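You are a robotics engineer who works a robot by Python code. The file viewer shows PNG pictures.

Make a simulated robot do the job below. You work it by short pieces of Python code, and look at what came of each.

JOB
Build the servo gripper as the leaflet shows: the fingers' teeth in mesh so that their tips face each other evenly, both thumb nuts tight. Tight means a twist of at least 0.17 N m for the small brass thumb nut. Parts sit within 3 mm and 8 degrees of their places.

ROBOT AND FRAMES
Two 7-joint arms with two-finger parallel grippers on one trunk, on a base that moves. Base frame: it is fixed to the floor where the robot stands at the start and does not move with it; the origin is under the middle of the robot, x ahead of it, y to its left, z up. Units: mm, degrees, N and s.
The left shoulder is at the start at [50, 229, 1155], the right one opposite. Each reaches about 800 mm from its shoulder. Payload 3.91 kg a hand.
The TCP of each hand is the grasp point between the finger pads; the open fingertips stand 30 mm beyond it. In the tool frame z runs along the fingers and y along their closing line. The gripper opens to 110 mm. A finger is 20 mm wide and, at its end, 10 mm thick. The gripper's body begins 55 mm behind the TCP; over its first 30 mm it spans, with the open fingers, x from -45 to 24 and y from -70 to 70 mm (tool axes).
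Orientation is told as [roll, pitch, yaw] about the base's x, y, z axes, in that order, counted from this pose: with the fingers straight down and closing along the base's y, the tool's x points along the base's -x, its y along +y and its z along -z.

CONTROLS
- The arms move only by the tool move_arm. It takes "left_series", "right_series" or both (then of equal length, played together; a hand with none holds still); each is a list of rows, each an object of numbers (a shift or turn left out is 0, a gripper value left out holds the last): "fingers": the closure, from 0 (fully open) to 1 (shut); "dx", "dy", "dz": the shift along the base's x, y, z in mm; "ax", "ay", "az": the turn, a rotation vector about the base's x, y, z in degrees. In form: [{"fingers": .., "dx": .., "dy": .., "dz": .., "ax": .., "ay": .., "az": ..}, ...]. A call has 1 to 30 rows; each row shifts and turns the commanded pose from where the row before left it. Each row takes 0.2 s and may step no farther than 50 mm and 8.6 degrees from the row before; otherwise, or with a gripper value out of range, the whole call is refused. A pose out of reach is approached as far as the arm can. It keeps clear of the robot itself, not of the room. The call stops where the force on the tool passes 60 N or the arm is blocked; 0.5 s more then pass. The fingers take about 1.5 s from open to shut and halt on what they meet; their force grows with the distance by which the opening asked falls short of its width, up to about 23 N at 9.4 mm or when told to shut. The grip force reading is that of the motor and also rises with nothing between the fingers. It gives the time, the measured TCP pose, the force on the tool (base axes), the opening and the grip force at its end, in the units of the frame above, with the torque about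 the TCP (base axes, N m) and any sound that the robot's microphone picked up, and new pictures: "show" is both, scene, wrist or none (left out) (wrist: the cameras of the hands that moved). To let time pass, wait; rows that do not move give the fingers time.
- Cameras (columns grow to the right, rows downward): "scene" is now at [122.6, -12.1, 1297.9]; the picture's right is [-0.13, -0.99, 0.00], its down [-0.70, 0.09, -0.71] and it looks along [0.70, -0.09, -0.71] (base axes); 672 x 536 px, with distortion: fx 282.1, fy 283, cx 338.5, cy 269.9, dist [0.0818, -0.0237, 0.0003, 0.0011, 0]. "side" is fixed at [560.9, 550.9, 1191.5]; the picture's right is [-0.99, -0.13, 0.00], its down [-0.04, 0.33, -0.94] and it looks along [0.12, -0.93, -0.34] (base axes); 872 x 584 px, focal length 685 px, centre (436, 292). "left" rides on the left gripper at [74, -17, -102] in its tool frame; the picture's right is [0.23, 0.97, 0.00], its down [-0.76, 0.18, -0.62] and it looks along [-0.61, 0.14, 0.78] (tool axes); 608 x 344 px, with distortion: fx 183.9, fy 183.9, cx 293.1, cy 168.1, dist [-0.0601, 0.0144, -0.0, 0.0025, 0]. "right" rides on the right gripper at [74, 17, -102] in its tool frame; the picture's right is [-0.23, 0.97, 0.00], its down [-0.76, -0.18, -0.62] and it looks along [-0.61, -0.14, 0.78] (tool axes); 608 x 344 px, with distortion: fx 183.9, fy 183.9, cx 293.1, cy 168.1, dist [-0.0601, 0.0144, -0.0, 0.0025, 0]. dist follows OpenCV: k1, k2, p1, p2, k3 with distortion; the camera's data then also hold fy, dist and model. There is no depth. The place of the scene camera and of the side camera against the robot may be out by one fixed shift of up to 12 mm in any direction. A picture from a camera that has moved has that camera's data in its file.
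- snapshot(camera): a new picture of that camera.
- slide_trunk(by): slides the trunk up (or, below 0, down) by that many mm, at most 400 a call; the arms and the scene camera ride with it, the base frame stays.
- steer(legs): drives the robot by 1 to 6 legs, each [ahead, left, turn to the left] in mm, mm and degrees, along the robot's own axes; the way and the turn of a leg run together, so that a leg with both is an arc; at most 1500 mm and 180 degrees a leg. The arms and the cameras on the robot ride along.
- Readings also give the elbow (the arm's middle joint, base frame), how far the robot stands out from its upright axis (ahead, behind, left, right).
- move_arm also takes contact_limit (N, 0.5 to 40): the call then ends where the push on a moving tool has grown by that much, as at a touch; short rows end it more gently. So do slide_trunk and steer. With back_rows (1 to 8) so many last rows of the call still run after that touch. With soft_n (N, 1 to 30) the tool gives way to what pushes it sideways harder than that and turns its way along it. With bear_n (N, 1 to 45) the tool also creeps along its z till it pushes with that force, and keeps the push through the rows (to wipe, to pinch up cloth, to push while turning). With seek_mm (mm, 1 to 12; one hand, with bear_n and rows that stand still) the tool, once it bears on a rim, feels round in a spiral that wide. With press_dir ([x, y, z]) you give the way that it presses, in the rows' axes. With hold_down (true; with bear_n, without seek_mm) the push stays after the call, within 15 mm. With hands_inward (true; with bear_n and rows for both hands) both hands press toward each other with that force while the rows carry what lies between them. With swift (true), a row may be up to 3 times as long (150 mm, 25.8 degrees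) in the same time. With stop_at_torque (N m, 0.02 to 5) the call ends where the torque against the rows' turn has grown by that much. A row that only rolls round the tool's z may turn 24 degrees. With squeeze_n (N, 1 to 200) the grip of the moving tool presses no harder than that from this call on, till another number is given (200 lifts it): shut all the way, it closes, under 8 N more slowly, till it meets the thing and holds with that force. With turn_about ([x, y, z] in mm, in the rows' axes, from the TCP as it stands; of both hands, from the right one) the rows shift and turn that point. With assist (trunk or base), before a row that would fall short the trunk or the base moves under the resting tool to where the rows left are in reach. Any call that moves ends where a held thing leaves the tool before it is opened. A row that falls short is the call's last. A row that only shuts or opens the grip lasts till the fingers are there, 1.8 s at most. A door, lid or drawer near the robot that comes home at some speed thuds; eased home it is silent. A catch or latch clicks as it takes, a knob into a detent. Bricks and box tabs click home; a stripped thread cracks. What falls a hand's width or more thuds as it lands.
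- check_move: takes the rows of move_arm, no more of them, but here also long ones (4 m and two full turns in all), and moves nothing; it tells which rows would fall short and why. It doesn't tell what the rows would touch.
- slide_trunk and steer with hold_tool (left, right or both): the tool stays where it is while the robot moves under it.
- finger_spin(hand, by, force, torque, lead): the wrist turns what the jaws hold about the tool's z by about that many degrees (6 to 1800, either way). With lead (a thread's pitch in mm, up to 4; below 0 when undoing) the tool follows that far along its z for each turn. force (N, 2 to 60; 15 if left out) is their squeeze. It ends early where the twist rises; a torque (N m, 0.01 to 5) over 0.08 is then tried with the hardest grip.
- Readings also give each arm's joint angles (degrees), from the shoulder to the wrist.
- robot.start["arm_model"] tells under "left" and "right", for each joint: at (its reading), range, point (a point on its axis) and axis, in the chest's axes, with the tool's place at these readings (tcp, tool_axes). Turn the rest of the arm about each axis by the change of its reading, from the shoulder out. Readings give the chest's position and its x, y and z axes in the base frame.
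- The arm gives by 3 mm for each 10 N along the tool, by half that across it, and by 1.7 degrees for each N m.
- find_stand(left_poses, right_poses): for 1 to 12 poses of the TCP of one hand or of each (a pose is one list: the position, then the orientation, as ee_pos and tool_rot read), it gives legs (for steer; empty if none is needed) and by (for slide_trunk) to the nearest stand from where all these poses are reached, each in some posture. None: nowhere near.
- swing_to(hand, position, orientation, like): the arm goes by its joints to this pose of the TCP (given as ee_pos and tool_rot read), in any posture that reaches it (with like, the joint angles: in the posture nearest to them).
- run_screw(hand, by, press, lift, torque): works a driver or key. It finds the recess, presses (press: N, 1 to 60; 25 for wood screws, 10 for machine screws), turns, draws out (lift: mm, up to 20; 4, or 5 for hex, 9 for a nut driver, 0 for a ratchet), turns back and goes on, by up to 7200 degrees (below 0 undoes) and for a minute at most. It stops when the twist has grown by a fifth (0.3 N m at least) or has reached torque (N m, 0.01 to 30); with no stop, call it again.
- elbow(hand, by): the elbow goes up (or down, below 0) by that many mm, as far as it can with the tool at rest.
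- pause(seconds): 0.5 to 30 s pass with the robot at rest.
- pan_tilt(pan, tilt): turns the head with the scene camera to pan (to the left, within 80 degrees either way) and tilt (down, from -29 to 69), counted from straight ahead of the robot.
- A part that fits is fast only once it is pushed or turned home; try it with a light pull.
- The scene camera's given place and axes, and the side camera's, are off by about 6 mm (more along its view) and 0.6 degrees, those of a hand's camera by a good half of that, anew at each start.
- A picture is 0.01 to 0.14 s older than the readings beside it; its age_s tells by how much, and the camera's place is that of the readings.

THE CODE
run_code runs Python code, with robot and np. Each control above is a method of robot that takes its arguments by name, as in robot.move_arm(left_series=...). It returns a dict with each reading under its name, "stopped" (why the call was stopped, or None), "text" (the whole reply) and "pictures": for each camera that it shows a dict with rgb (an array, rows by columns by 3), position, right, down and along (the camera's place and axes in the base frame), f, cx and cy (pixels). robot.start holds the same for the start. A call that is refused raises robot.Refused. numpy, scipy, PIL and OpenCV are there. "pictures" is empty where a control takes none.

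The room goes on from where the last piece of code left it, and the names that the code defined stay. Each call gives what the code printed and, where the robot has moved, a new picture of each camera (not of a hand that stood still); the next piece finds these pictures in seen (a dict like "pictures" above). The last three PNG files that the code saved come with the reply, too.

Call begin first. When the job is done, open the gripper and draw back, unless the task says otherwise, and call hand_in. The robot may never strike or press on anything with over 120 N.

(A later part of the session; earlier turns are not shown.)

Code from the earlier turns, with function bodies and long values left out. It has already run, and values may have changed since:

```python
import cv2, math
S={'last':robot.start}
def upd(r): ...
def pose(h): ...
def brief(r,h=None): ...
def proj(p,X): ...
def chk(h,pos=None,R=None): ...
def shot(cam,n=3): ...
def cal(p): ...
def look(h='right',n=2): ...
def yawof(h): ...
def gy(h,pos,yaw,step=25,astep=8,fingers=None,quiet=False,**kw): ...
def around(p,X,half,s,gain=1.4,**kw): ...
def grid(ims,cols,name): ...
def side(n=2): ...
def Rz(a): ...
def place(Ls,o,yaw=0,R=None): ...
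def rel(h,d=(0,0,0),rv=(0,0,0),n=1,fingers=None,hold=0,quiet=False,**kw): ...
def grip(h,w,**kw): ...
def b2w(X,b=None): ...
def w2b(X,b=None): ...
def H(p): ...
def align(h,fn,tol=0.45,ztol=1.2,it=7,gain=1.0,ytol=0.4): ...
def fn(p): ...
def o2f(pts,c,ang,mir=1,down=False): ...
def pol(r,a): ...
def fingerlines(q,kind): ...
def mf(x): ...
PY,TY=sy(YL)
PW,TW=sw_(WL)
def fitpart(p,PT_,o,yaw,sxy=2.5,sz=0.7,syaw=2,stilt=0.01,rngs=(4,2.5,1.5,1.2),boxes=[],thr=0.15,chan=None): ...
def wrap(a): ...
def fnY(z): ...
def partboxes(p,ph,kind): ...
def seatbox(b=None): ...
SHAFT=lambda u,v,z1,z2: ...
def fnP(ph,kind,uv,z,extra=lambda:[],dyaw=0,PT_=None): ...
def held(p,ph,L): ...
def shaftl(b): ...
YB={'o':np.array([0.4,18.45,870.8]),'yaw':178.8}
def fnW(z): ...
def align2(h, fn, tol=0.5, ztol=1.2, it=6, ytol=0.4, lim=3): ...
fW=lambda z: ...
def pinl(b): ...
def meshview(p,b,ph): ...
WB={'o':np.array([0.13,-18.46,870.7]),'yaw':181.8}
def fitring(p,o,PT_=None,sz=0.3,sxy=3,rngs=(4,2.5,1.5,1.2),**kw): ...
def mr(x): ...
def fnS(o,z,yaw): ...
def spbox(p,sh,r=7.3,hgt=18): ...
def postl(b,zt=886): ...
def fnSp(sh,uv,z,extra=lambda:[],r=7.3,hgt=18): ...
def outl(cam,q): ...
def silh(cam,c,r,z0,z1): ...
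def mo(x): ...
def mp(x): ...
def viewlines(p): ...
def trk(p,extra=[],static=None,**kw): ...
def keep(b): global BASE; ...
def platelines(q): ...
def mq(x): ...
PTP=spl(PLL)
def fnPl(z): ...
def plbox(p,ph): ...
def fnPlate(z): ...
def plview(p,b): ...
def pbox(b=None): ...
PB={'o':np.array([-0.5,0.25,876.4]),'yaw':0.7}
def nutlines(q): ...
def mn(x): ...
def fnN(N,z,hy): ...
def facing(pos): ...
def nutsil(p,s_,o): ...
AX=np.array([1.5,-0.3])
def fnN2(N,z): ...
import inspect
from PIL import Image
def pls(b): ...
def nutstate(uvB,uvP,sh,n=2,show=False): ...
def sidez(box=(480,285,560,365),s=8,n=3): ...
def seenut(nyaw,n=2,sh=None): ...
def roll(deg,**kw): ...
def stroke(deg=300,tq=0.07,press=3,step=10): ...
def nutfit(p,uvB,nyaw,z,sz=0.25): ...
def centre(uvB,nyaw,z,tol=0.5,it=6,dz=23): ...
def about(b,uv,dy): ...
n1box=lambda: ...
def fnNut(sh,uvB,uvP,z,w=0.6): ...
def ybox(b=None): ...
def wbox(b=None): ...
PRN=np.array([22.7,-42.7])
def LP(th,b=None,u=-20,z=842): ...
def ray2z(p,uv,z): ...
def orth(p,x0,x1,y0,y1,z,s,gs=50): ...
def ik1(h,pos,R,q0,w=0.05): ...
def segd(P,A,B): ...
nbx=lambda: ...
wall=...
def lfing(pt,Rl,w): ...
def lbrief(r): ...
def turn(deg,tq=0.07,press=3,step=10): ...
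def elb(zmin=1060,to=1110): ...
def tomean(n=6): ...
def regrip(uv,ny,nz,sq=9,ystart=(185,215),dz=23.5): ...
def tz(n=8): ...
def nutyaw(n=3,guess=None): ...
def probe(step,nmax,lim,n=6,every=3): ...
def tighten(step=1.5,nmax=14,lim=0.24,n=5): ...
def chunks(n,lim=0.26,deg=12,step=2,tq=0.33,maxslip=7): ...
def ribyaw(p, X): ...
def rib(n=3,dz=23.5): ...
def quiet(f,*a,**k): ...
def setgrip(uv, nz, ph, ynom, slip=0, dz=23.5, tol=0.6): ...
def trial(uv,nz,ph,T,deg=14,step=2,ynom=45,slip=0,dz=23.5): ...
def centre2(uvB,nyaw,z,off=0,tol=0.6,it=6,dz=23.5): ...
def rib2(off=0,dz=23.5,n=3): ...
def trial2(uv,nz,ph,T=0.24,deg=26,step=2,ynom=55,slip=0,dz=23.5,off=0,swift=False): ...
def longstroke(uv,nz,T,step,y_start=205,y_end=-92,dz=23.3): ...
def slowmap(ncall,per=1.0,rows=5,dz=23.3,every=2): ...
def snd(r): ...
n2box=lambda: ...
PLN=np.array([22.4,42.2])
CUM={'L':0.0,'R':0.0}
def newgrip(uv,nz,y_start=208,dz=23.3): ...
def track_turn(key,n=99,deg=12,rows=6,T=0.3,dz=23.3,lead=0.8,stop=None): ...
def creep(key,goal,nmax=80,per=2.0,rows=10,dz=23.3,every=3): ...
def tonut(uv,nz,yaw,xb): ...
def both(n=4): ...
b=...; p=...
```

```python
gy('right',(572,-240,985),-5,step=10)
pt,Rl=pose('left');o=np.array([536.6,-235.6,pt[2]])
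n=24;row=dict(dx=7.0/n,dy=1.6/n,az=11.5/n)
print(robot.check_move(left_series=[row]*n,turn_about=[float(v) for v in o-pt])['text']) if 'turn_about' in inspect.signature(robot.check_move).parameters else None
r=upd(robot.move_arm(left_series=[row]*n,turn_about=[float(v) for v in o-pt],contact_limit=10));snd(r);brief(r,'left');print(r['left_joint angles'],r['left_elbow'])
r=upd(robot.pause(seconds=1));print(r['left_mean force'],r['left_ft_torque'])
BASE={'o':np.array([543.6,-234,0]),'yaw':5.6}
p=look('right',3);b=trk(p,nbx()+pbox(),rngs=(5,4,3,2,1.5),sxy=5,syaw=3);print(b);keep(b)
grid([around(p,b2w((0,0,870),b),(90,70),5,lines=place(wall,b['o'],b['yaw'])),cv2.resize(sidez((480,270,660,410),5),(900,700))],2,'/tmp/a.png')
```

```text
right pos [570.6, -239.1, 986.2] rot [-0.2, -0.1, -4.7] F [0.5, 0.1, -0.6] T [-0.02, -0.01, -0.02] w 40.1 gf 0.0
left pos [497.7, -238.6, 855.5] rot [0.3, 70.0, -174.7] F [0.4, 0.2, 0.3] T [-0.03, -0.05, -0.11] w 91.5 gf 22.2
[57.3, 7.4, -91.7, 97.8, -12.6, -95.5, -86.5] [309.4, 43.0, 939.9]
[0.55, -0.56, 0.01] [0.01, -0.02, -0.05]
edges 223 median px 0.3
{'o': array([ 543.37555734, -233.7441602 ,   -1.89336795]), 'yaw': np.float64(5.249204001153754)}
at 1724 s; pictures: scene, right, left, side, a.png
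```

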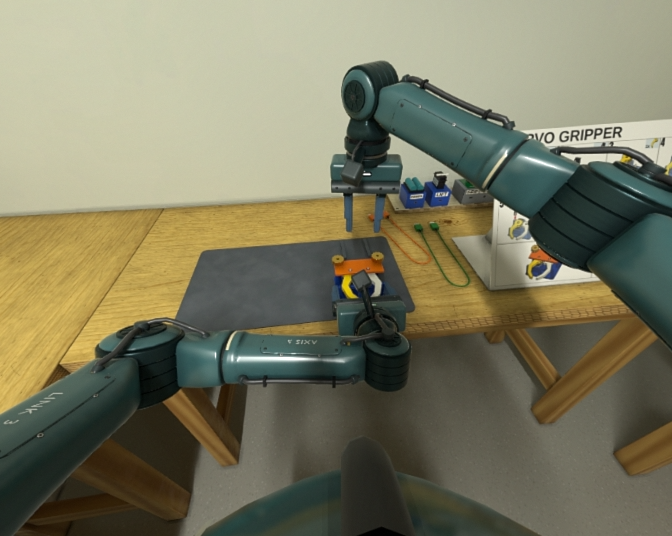

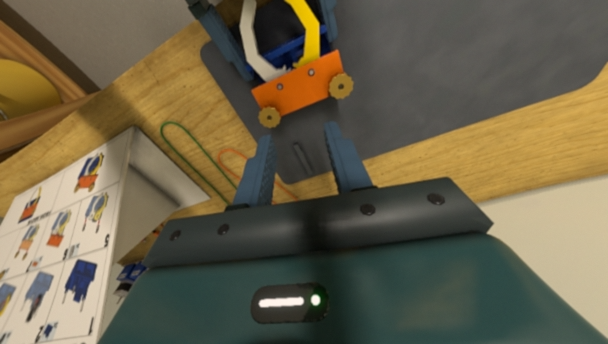

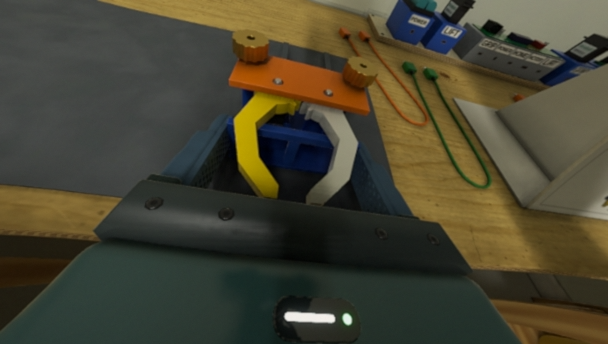

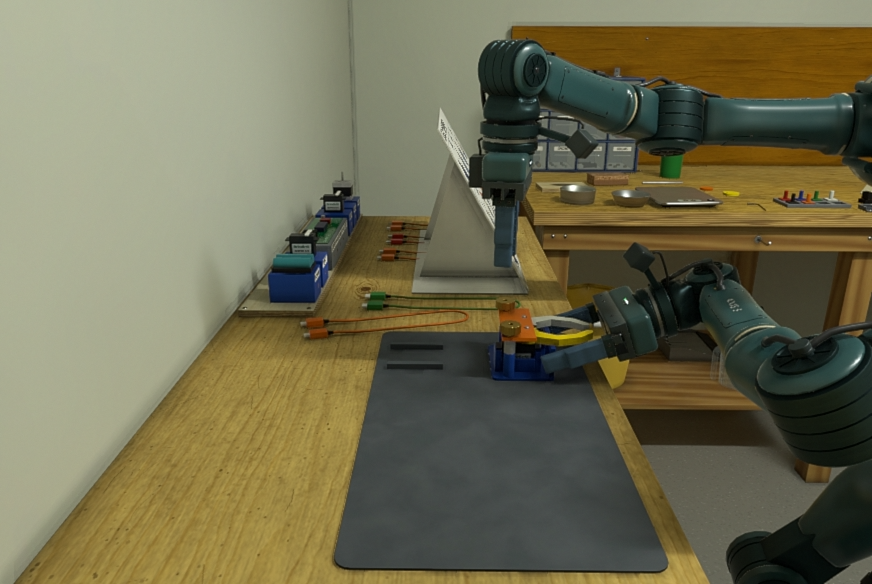

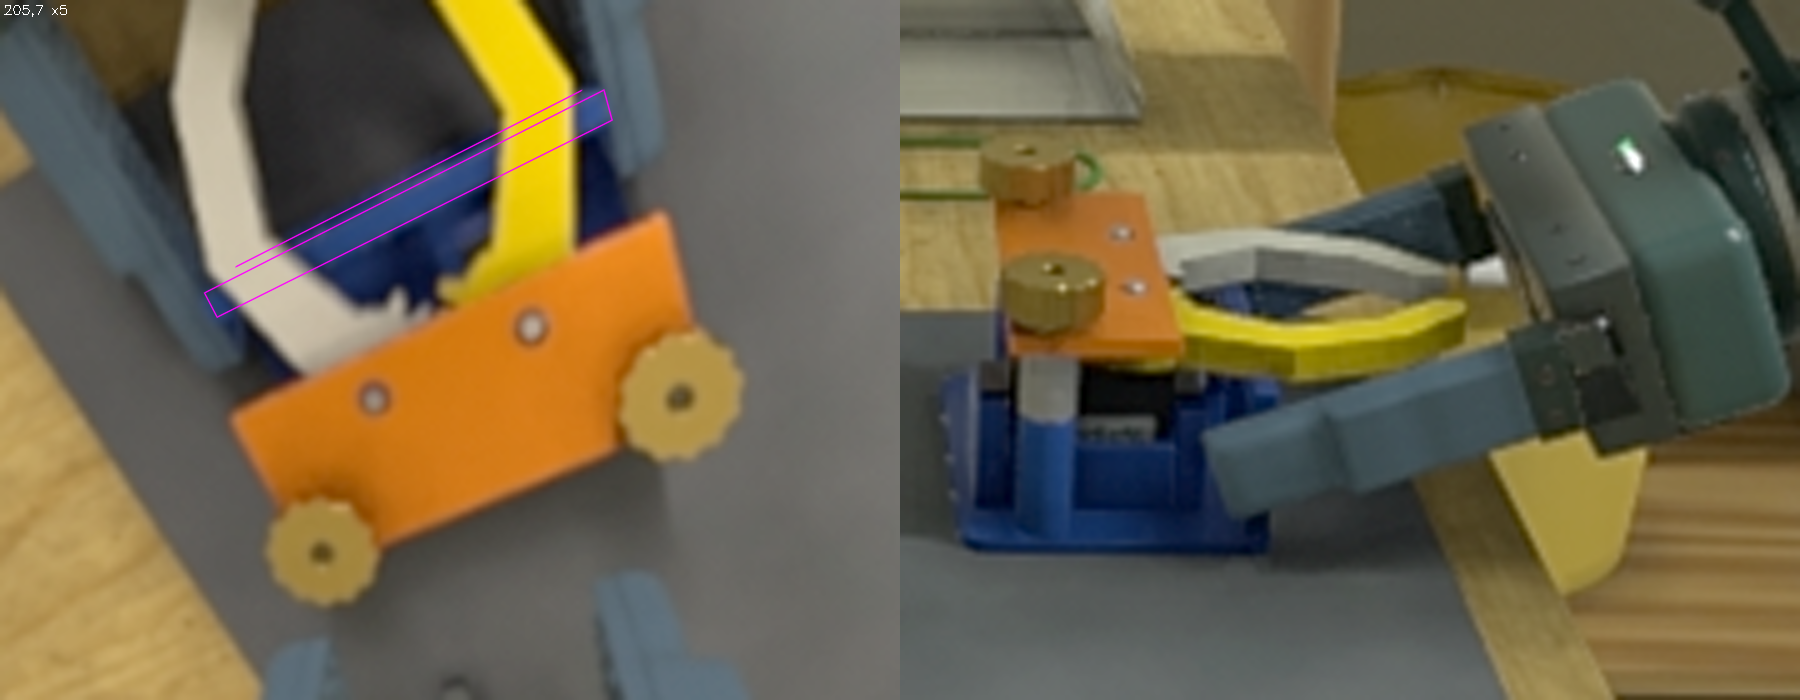

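```python
r=grip('left',110);snd(r)
r=upd(robot.pause(seconds=0.5))
u=Rz(5.4)@np.array([1.0,0,0])
print(chk('left',pose('left')[0]-u*100+[0,0,12],pose('left')[1]))
r=rel('left',-u*40+[0,0,3],n=8,contact_limit=3)
if not r['stopped']: r=rel('left',-u*55+[0,0,9],n=8,contact_limit=3)
print(r['left_joint angles'],r['left_elbow'])
# view from above the fingers
gy('right',(545,-215,975),95,step=12)
gy('right',(520,-175,975),95,step=10)
p=look('right',5)
print(p['position'])
b=trk(p,nbx()+pbox(),rngs=(4,3,2,1.5),sxy=4);print(b)
pl=fitpart(p,PTP,b2w(PB['o'],b),b['yaw']+PB['yaw'],boxes=nbx());print('plate',w2b(pl['o'],b).round(2),round(pl['yaw']-b['yaw'],2))
yy=fitpart(p,(PY,TY),b2w(YB['o'],b),b['yaw']+YB['yaw'],sxy=0.4,sz=0.4,syaw=3,boxes=pbox(b));print('yellow',w2b(yy['o'],b).round(2),round(yy['yaw']-b['yaw']-180,2))
ww=fitpart(p,(PW,TW),b2w(WB['o'],b),b['yaw']+WB['yaw'],sxy=0.4,sz=0.4,syaw=3,boxes=pbox(b));print('white',w2b(ww['o'],b).round(2),round(ww['yaw']-b['yaw']-180,2))
def orthb(p,b,z,s=7,u0=-95,u1=45,v0=-65,v1=65):
    us=np.arange(u1,u0,-1/s);vs=np.arange(v1,v0,-1/s);U,V=np.meshgrid(us,vs,indexing='ij')
    q=proj(p,b2w(np.stack([U.ravel(),V.ravel(),np.full(U.size,z)],1),b)).astype(np.float32)
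    im=cv2.remap(p['rgb'],q[:,0].reshape(U.shape),q[:,1].reshape(U.shape),cv2.INTER_CUBIC)
    im=np.ascontiguousarray(np.clip(255*(im/255.)**(1/1.3),0,255).astype(np.uint8))
    cv2.line(im,(int(v1*s),0),(int(v1*s),im.shape[0]),(255,0,255),1)
    for uu in (-80,-70): cv2.line(im,(0,int((u1-uu)*s)),(im.shape[1],int((u1-uu)*s)),(0,255,255),1)
    return im
Image.fromarray(orthb(p,b,870.8)).save('/tmp/a.png')
```

```text
left pos [497.6, -238.7, 855.3] rot [0.3, 69.8, -174.5] F [-0.2, 0.0, -0.8] T [-0.02, -0.02, 0.04] w 109.3 gf 0.0
every row is in reach
None
left pos [457.3, -241.7, 859.8] rot [0.4, 69.9, -174.4] F [0.6, 0.3, 0.0] T [-0.01, 0.04, 0.01] w 109.3 gf 0.1
left pos [402.5, -247.9, 868.7] rot [0.4, 69.9, -174.4] F [0.3, -0.6, -1.0] T [0.02, 0.01, 0.01] w 109.3 gf 0.0
[53.2, 4.2, -96.2, 110.7, -17.7, -112.5, -87.0] [296.7, 27.9, 921.3]
right pos [547.0, -214.4, 974.3] rot [0.3, 0.0, 95.4] F [-0.2, 0.9, 0.4] T [0.02, -0.01, -0.01] w 40.1 gf 0.0
right pos [518.2, -175.3, 974.6] rot [0.1, 0.1, 94.7] F [-0.5, -0.5, 0.4] T [-0.02, -0.01, 0.02] w 40.1 gf 0.1
[ 512.12989359 -250.80299007 1076.87796744]
edges 227 median px 0.34
{'o': array([ 543.81614742, -234.50273061,   -2.25471035]), 'yaw': np.float64(4.913578501782264)}
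edges 123 median px 0.17
plate [  0.12   0.   876.79] 0.69
edges 106 median px 0.11
yellow [ -0.13  18.32 870.81] -0.82
edges 67 median px 0.17
white [  0.14 -18.39 870.69] 1.45
at 1735 s; pictures: scene, right, left, side, a.png
```

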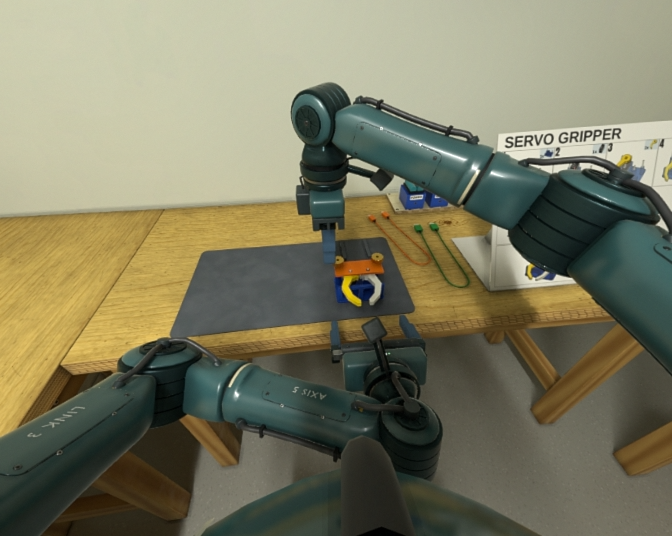

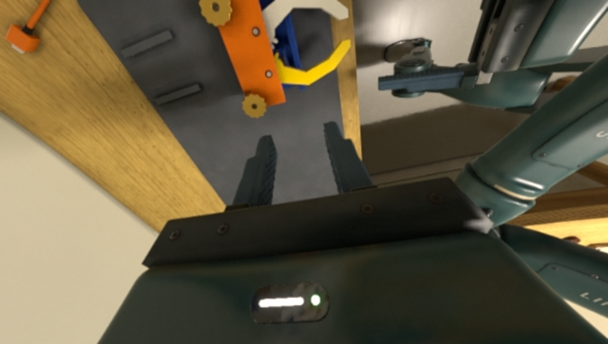

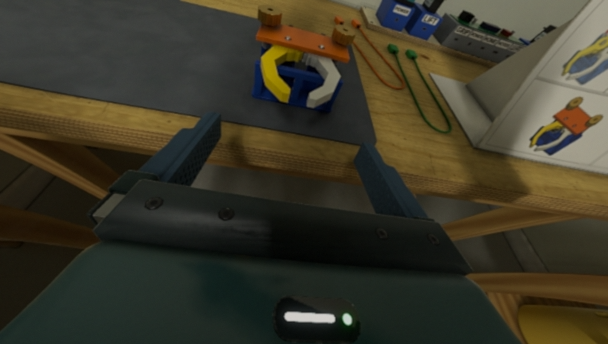

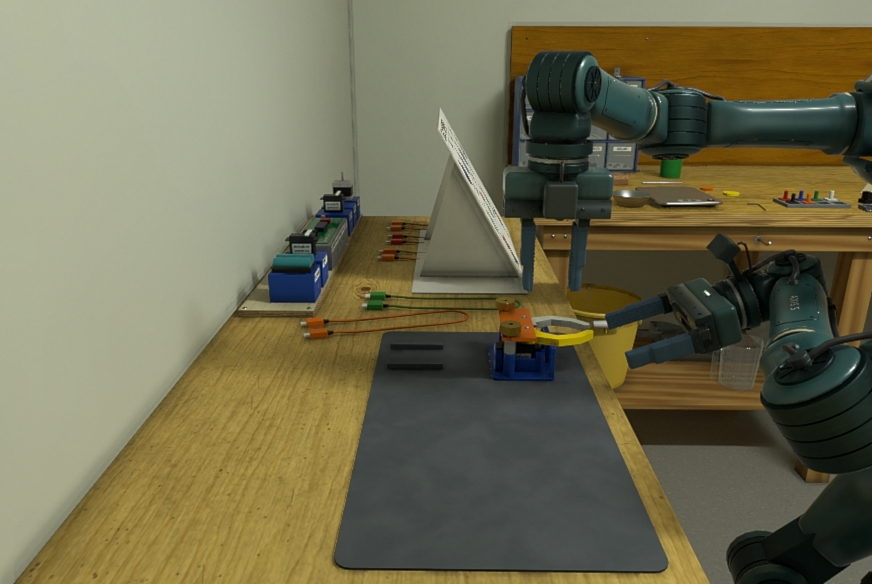

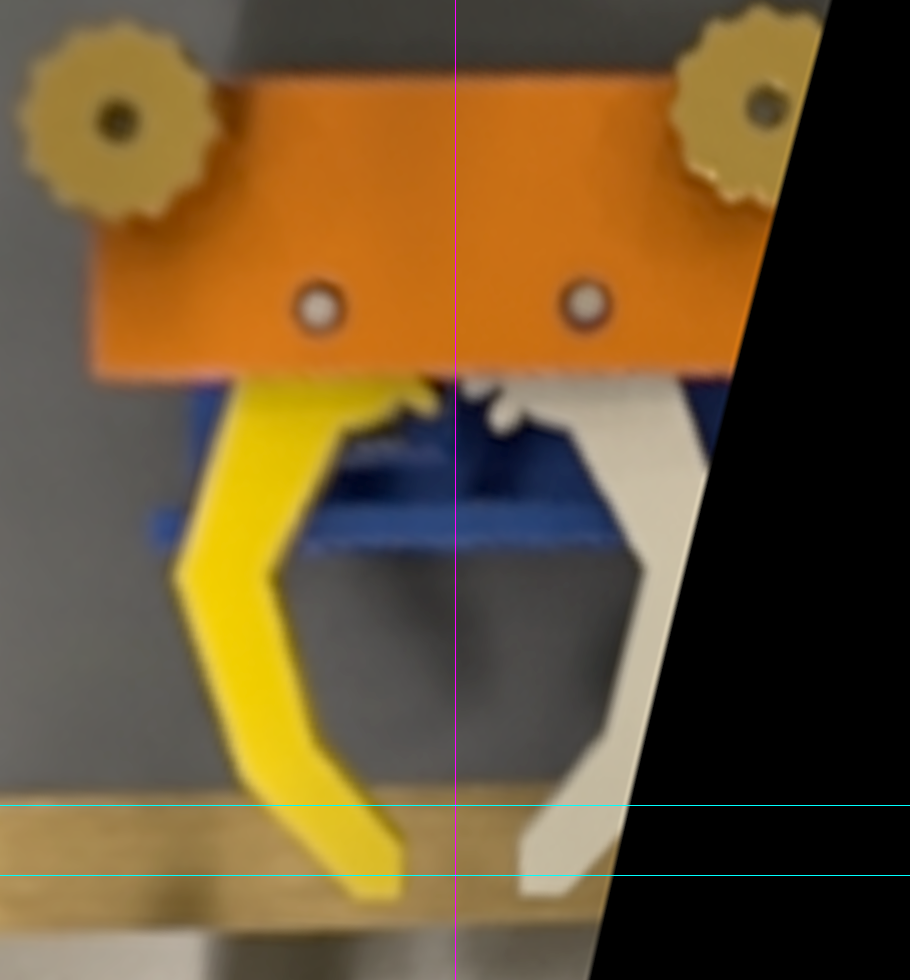

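```python
gy('right',(540,-235,1000),95,step=12)
p=look('right',5);b=trk(p,nbx()+pbox(),rngs=(4,3,2,1.5),sxy=4);top=orthb(p,b,870.8,s=5,u1=50,v0=-70,v1=70)
gy('right',(520,-300,1060),0,step=20)
r=gy('right',(470,-400,1070),0,step=20)
grip('right',110,squeeze_n=200)
r=rel('left',(-5,25,45),n=5,contact_limit=5)
r=upd(robot.pause(seconds=2));snd(r);print(r['text'])
pL=shot('left',4)
sc=shot('scene',4)
sd=sidez((470,280,630,400),5,5)
Image.fromarray(top).save('/tmp/a.png')
Image.fromarray(sd).save('/tmp/b.png')
s0=robot.start['pictures']['side']['rgb'];s1=side(3)['rgb']
Image.fromarray(np.vstack([cv2.resize(s0[90:420,220:680],None,fx=2,fy=2),cv2.resize(s1[90:420,220:680],None,fx=2,fy=2)])).save('/tmp/c.png')
```

```text
right pos [541.0, -232.9, 999.9] rot [-0.4, 0.0, 94.7] F [0.0, 0.3, -0.4] T [0.01, 0.0, 0.0] w 40.1 gf 0.1
edges 280 median px 0.23
right pos [521.1, -301.5, 1061.6] rot [0.0, -0.4, 0.0] F [-0.6, 0.7, 0.6] T [0.0, 0.0, 0.01] w 40.1 gf 0.1
right pos [470.1, -397.5, 1069.0] rot [0.2, 0.1, 0.1] F [-0.3, -0.9, 0.0] T [0.04, 0.02, -0.02] w 40.1 gf 0.0
right pos [470.2, -397.1, 1069.1] rot [0.2, 0.1, 0.1] F [0.1, -0.2, 0.1] T [0.01, -0.03, 0.04] w 110.1 gf 0.0
left pos [397.1, -221.4, 912.7] rot [0.3, 69.9, -174.5] F [0.3, 0.0, -0.1] T [0.04, -0.01, -0.05] w 109.3 gf 0.1
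clock: 1746.9
left_ee_pos: [397.2, -221.6, 912.6]
left_tool_rot: [0.4, 69.9, -174.3]
left_contact_force: [-0.3, -0.3, 0.5]
left_mean force: [0.07, -0.13, 0.09]
left_ft_torque: [-0.03, 0.02, 0.01]
left_grip_width: 109.3
left_grip_force: 0.1
left_joint angles: [49.4, 7.5, -87.1, 120.2, -22.4, -115.2, -99.2]
left_elbow: [285.4, 46.6, 905.2]
right_ee_pos: [470.2, -397.2, 1068.9]
right_tool_rot: [0.2, 0.1, 0.1]
right_contact_force: [-0.3, 0.4, 0.9]
right_mean force: [0.03, -0.09, 0.0]
right_ft_torque: [-0.01, -0.05, 0.0]
right_grip_width: 110.1
right_grip_force: 0.0
right_joint angles: [106.1, 40.9, -84.7, 92.9, 103.4, -105.0, 54.2]
right_elbow: [285.5, -618.8, 1176.3]
trunk travel left (down, up): [-326.0, 177.0]
robot x, y, heading: [0.0, -199.6, 0.0]
stands out: [519.0, 295.0, 310.0, 482.0]
chest position: [-1.3, -202.7, 1106.8]
chest axes: [[1.0, -0.0019, 0.0], [0.0019, 1.0, 0.0], [0.0, 0.0, 1.0]]
head pan, tilt: [-0.1, 42.0]
at 1747 s; pictures: scene, right, left, side, a.png, b.png, c.png
```

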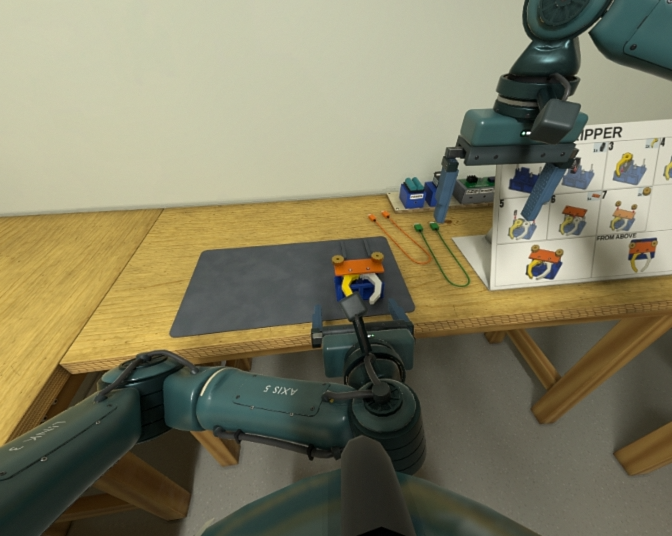

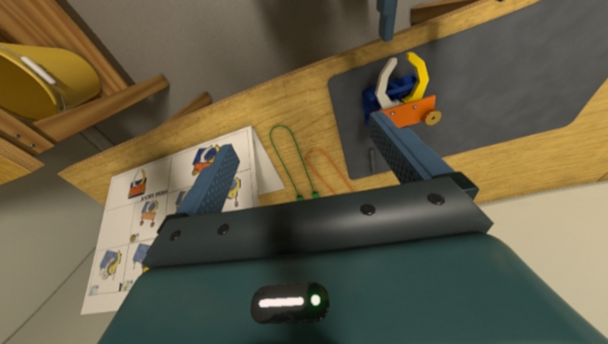

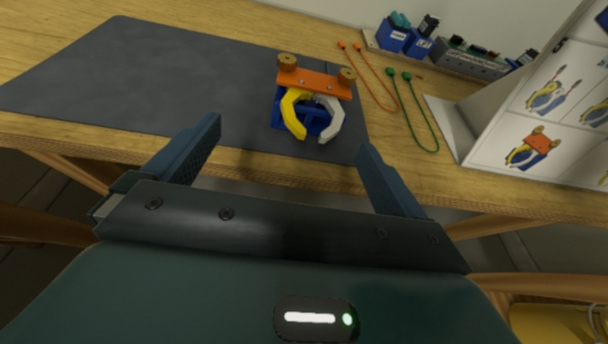

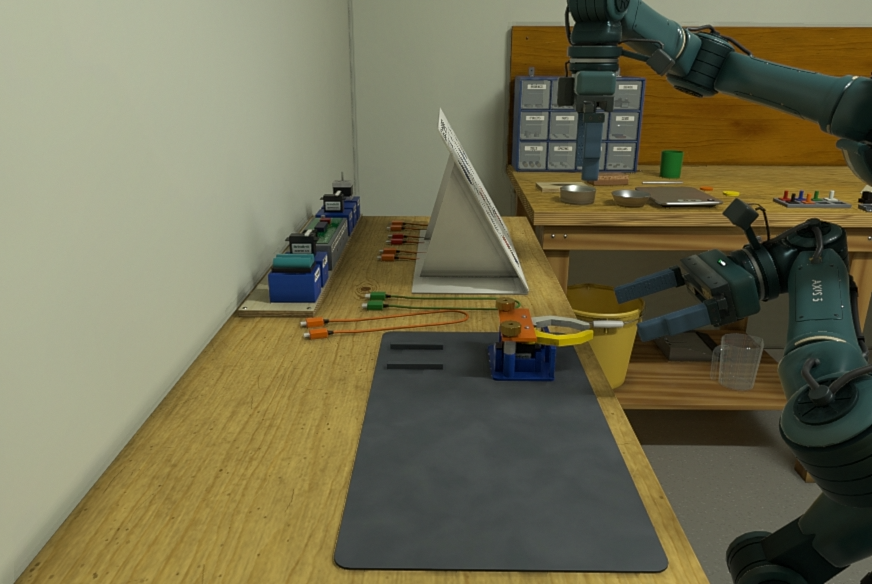

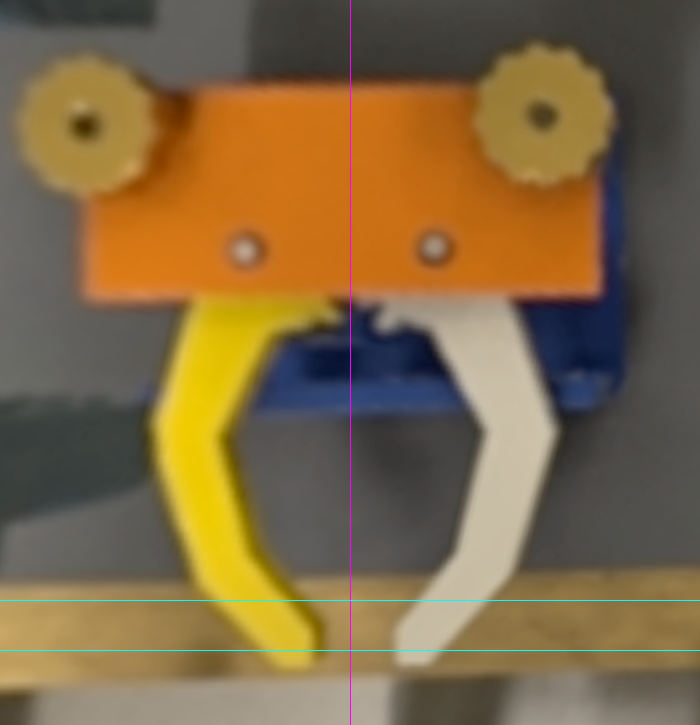

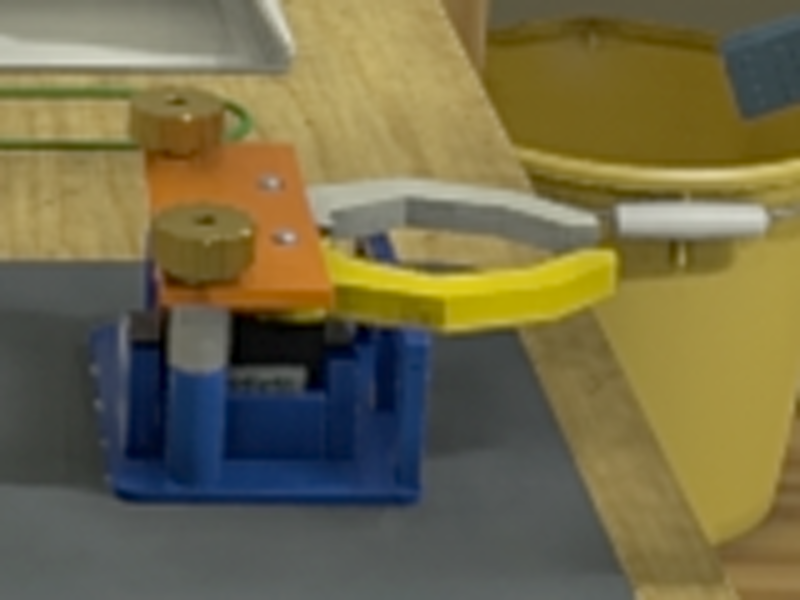

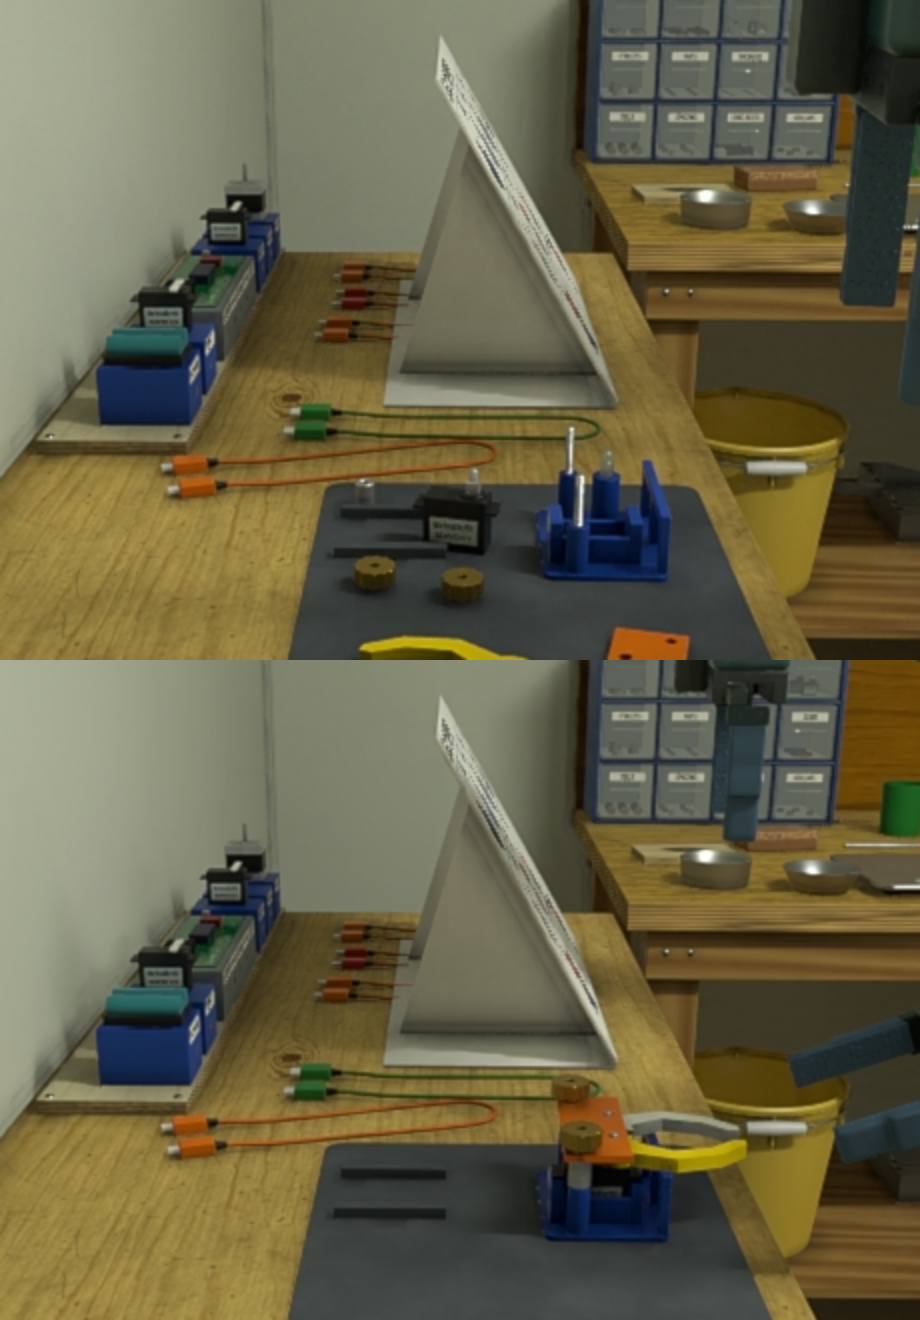

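```python
r=upd(robot.slide_trunk(by=140));snd(r);print(r['stopped'],r['left_ee_pos'],r['right_ee_pos'],r['left_grip_width'],r['right_grip_width'])
r=upd(robot.pause(seconds=2));snd(r)
Image.fromarray(sidez((470,280,630,400),5,4)).save('/tmp/a.png')
```

```text
None [398.3, -221.0, 1052.9] [470.2, -397.5, 1207.5] 109.3 110.1
at 1751 s; pictures: scene, right, left, side, a.png
```

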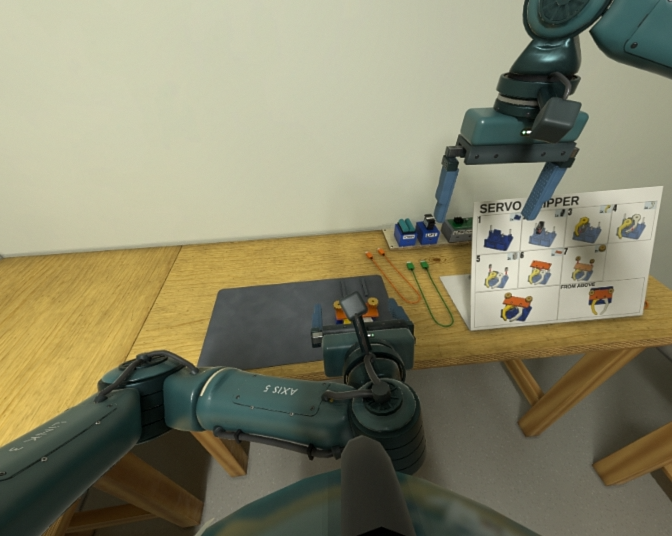

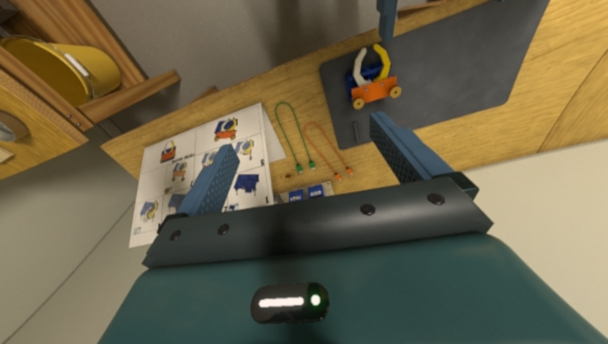

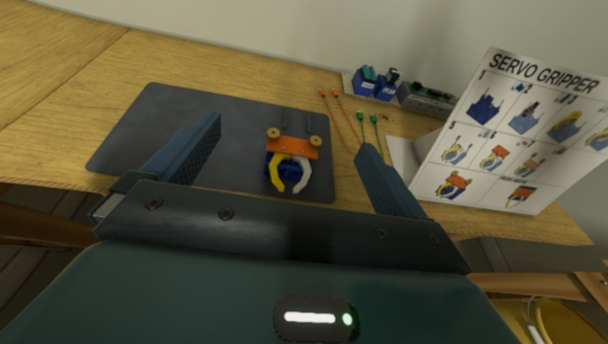

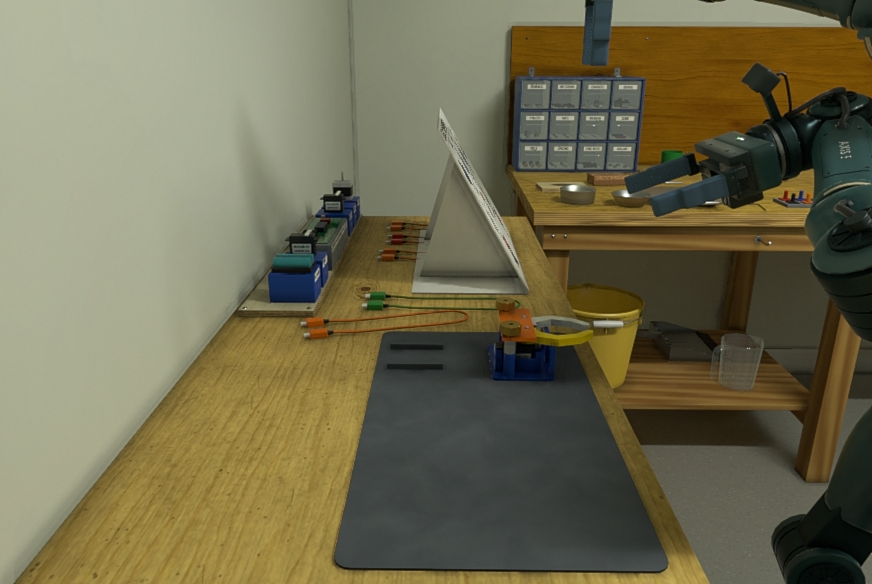

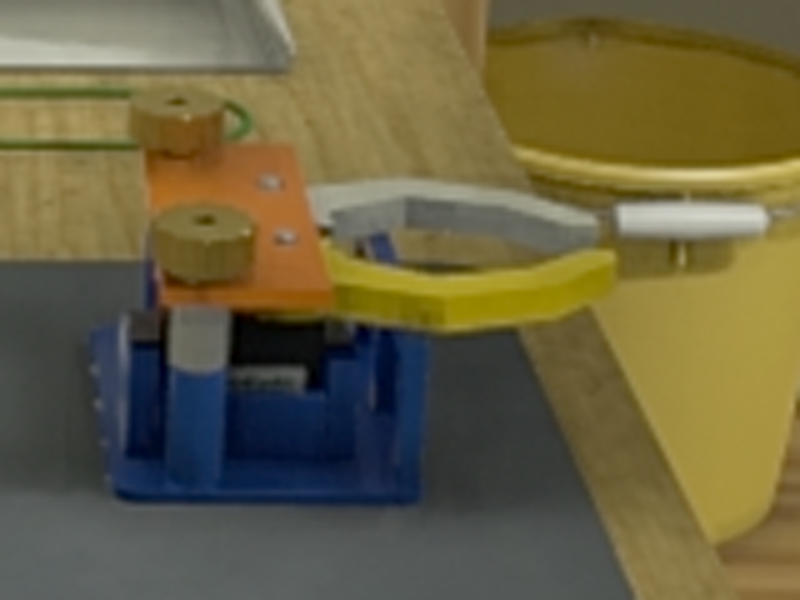

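Request:
hand_in()

```text
Handed in.
```

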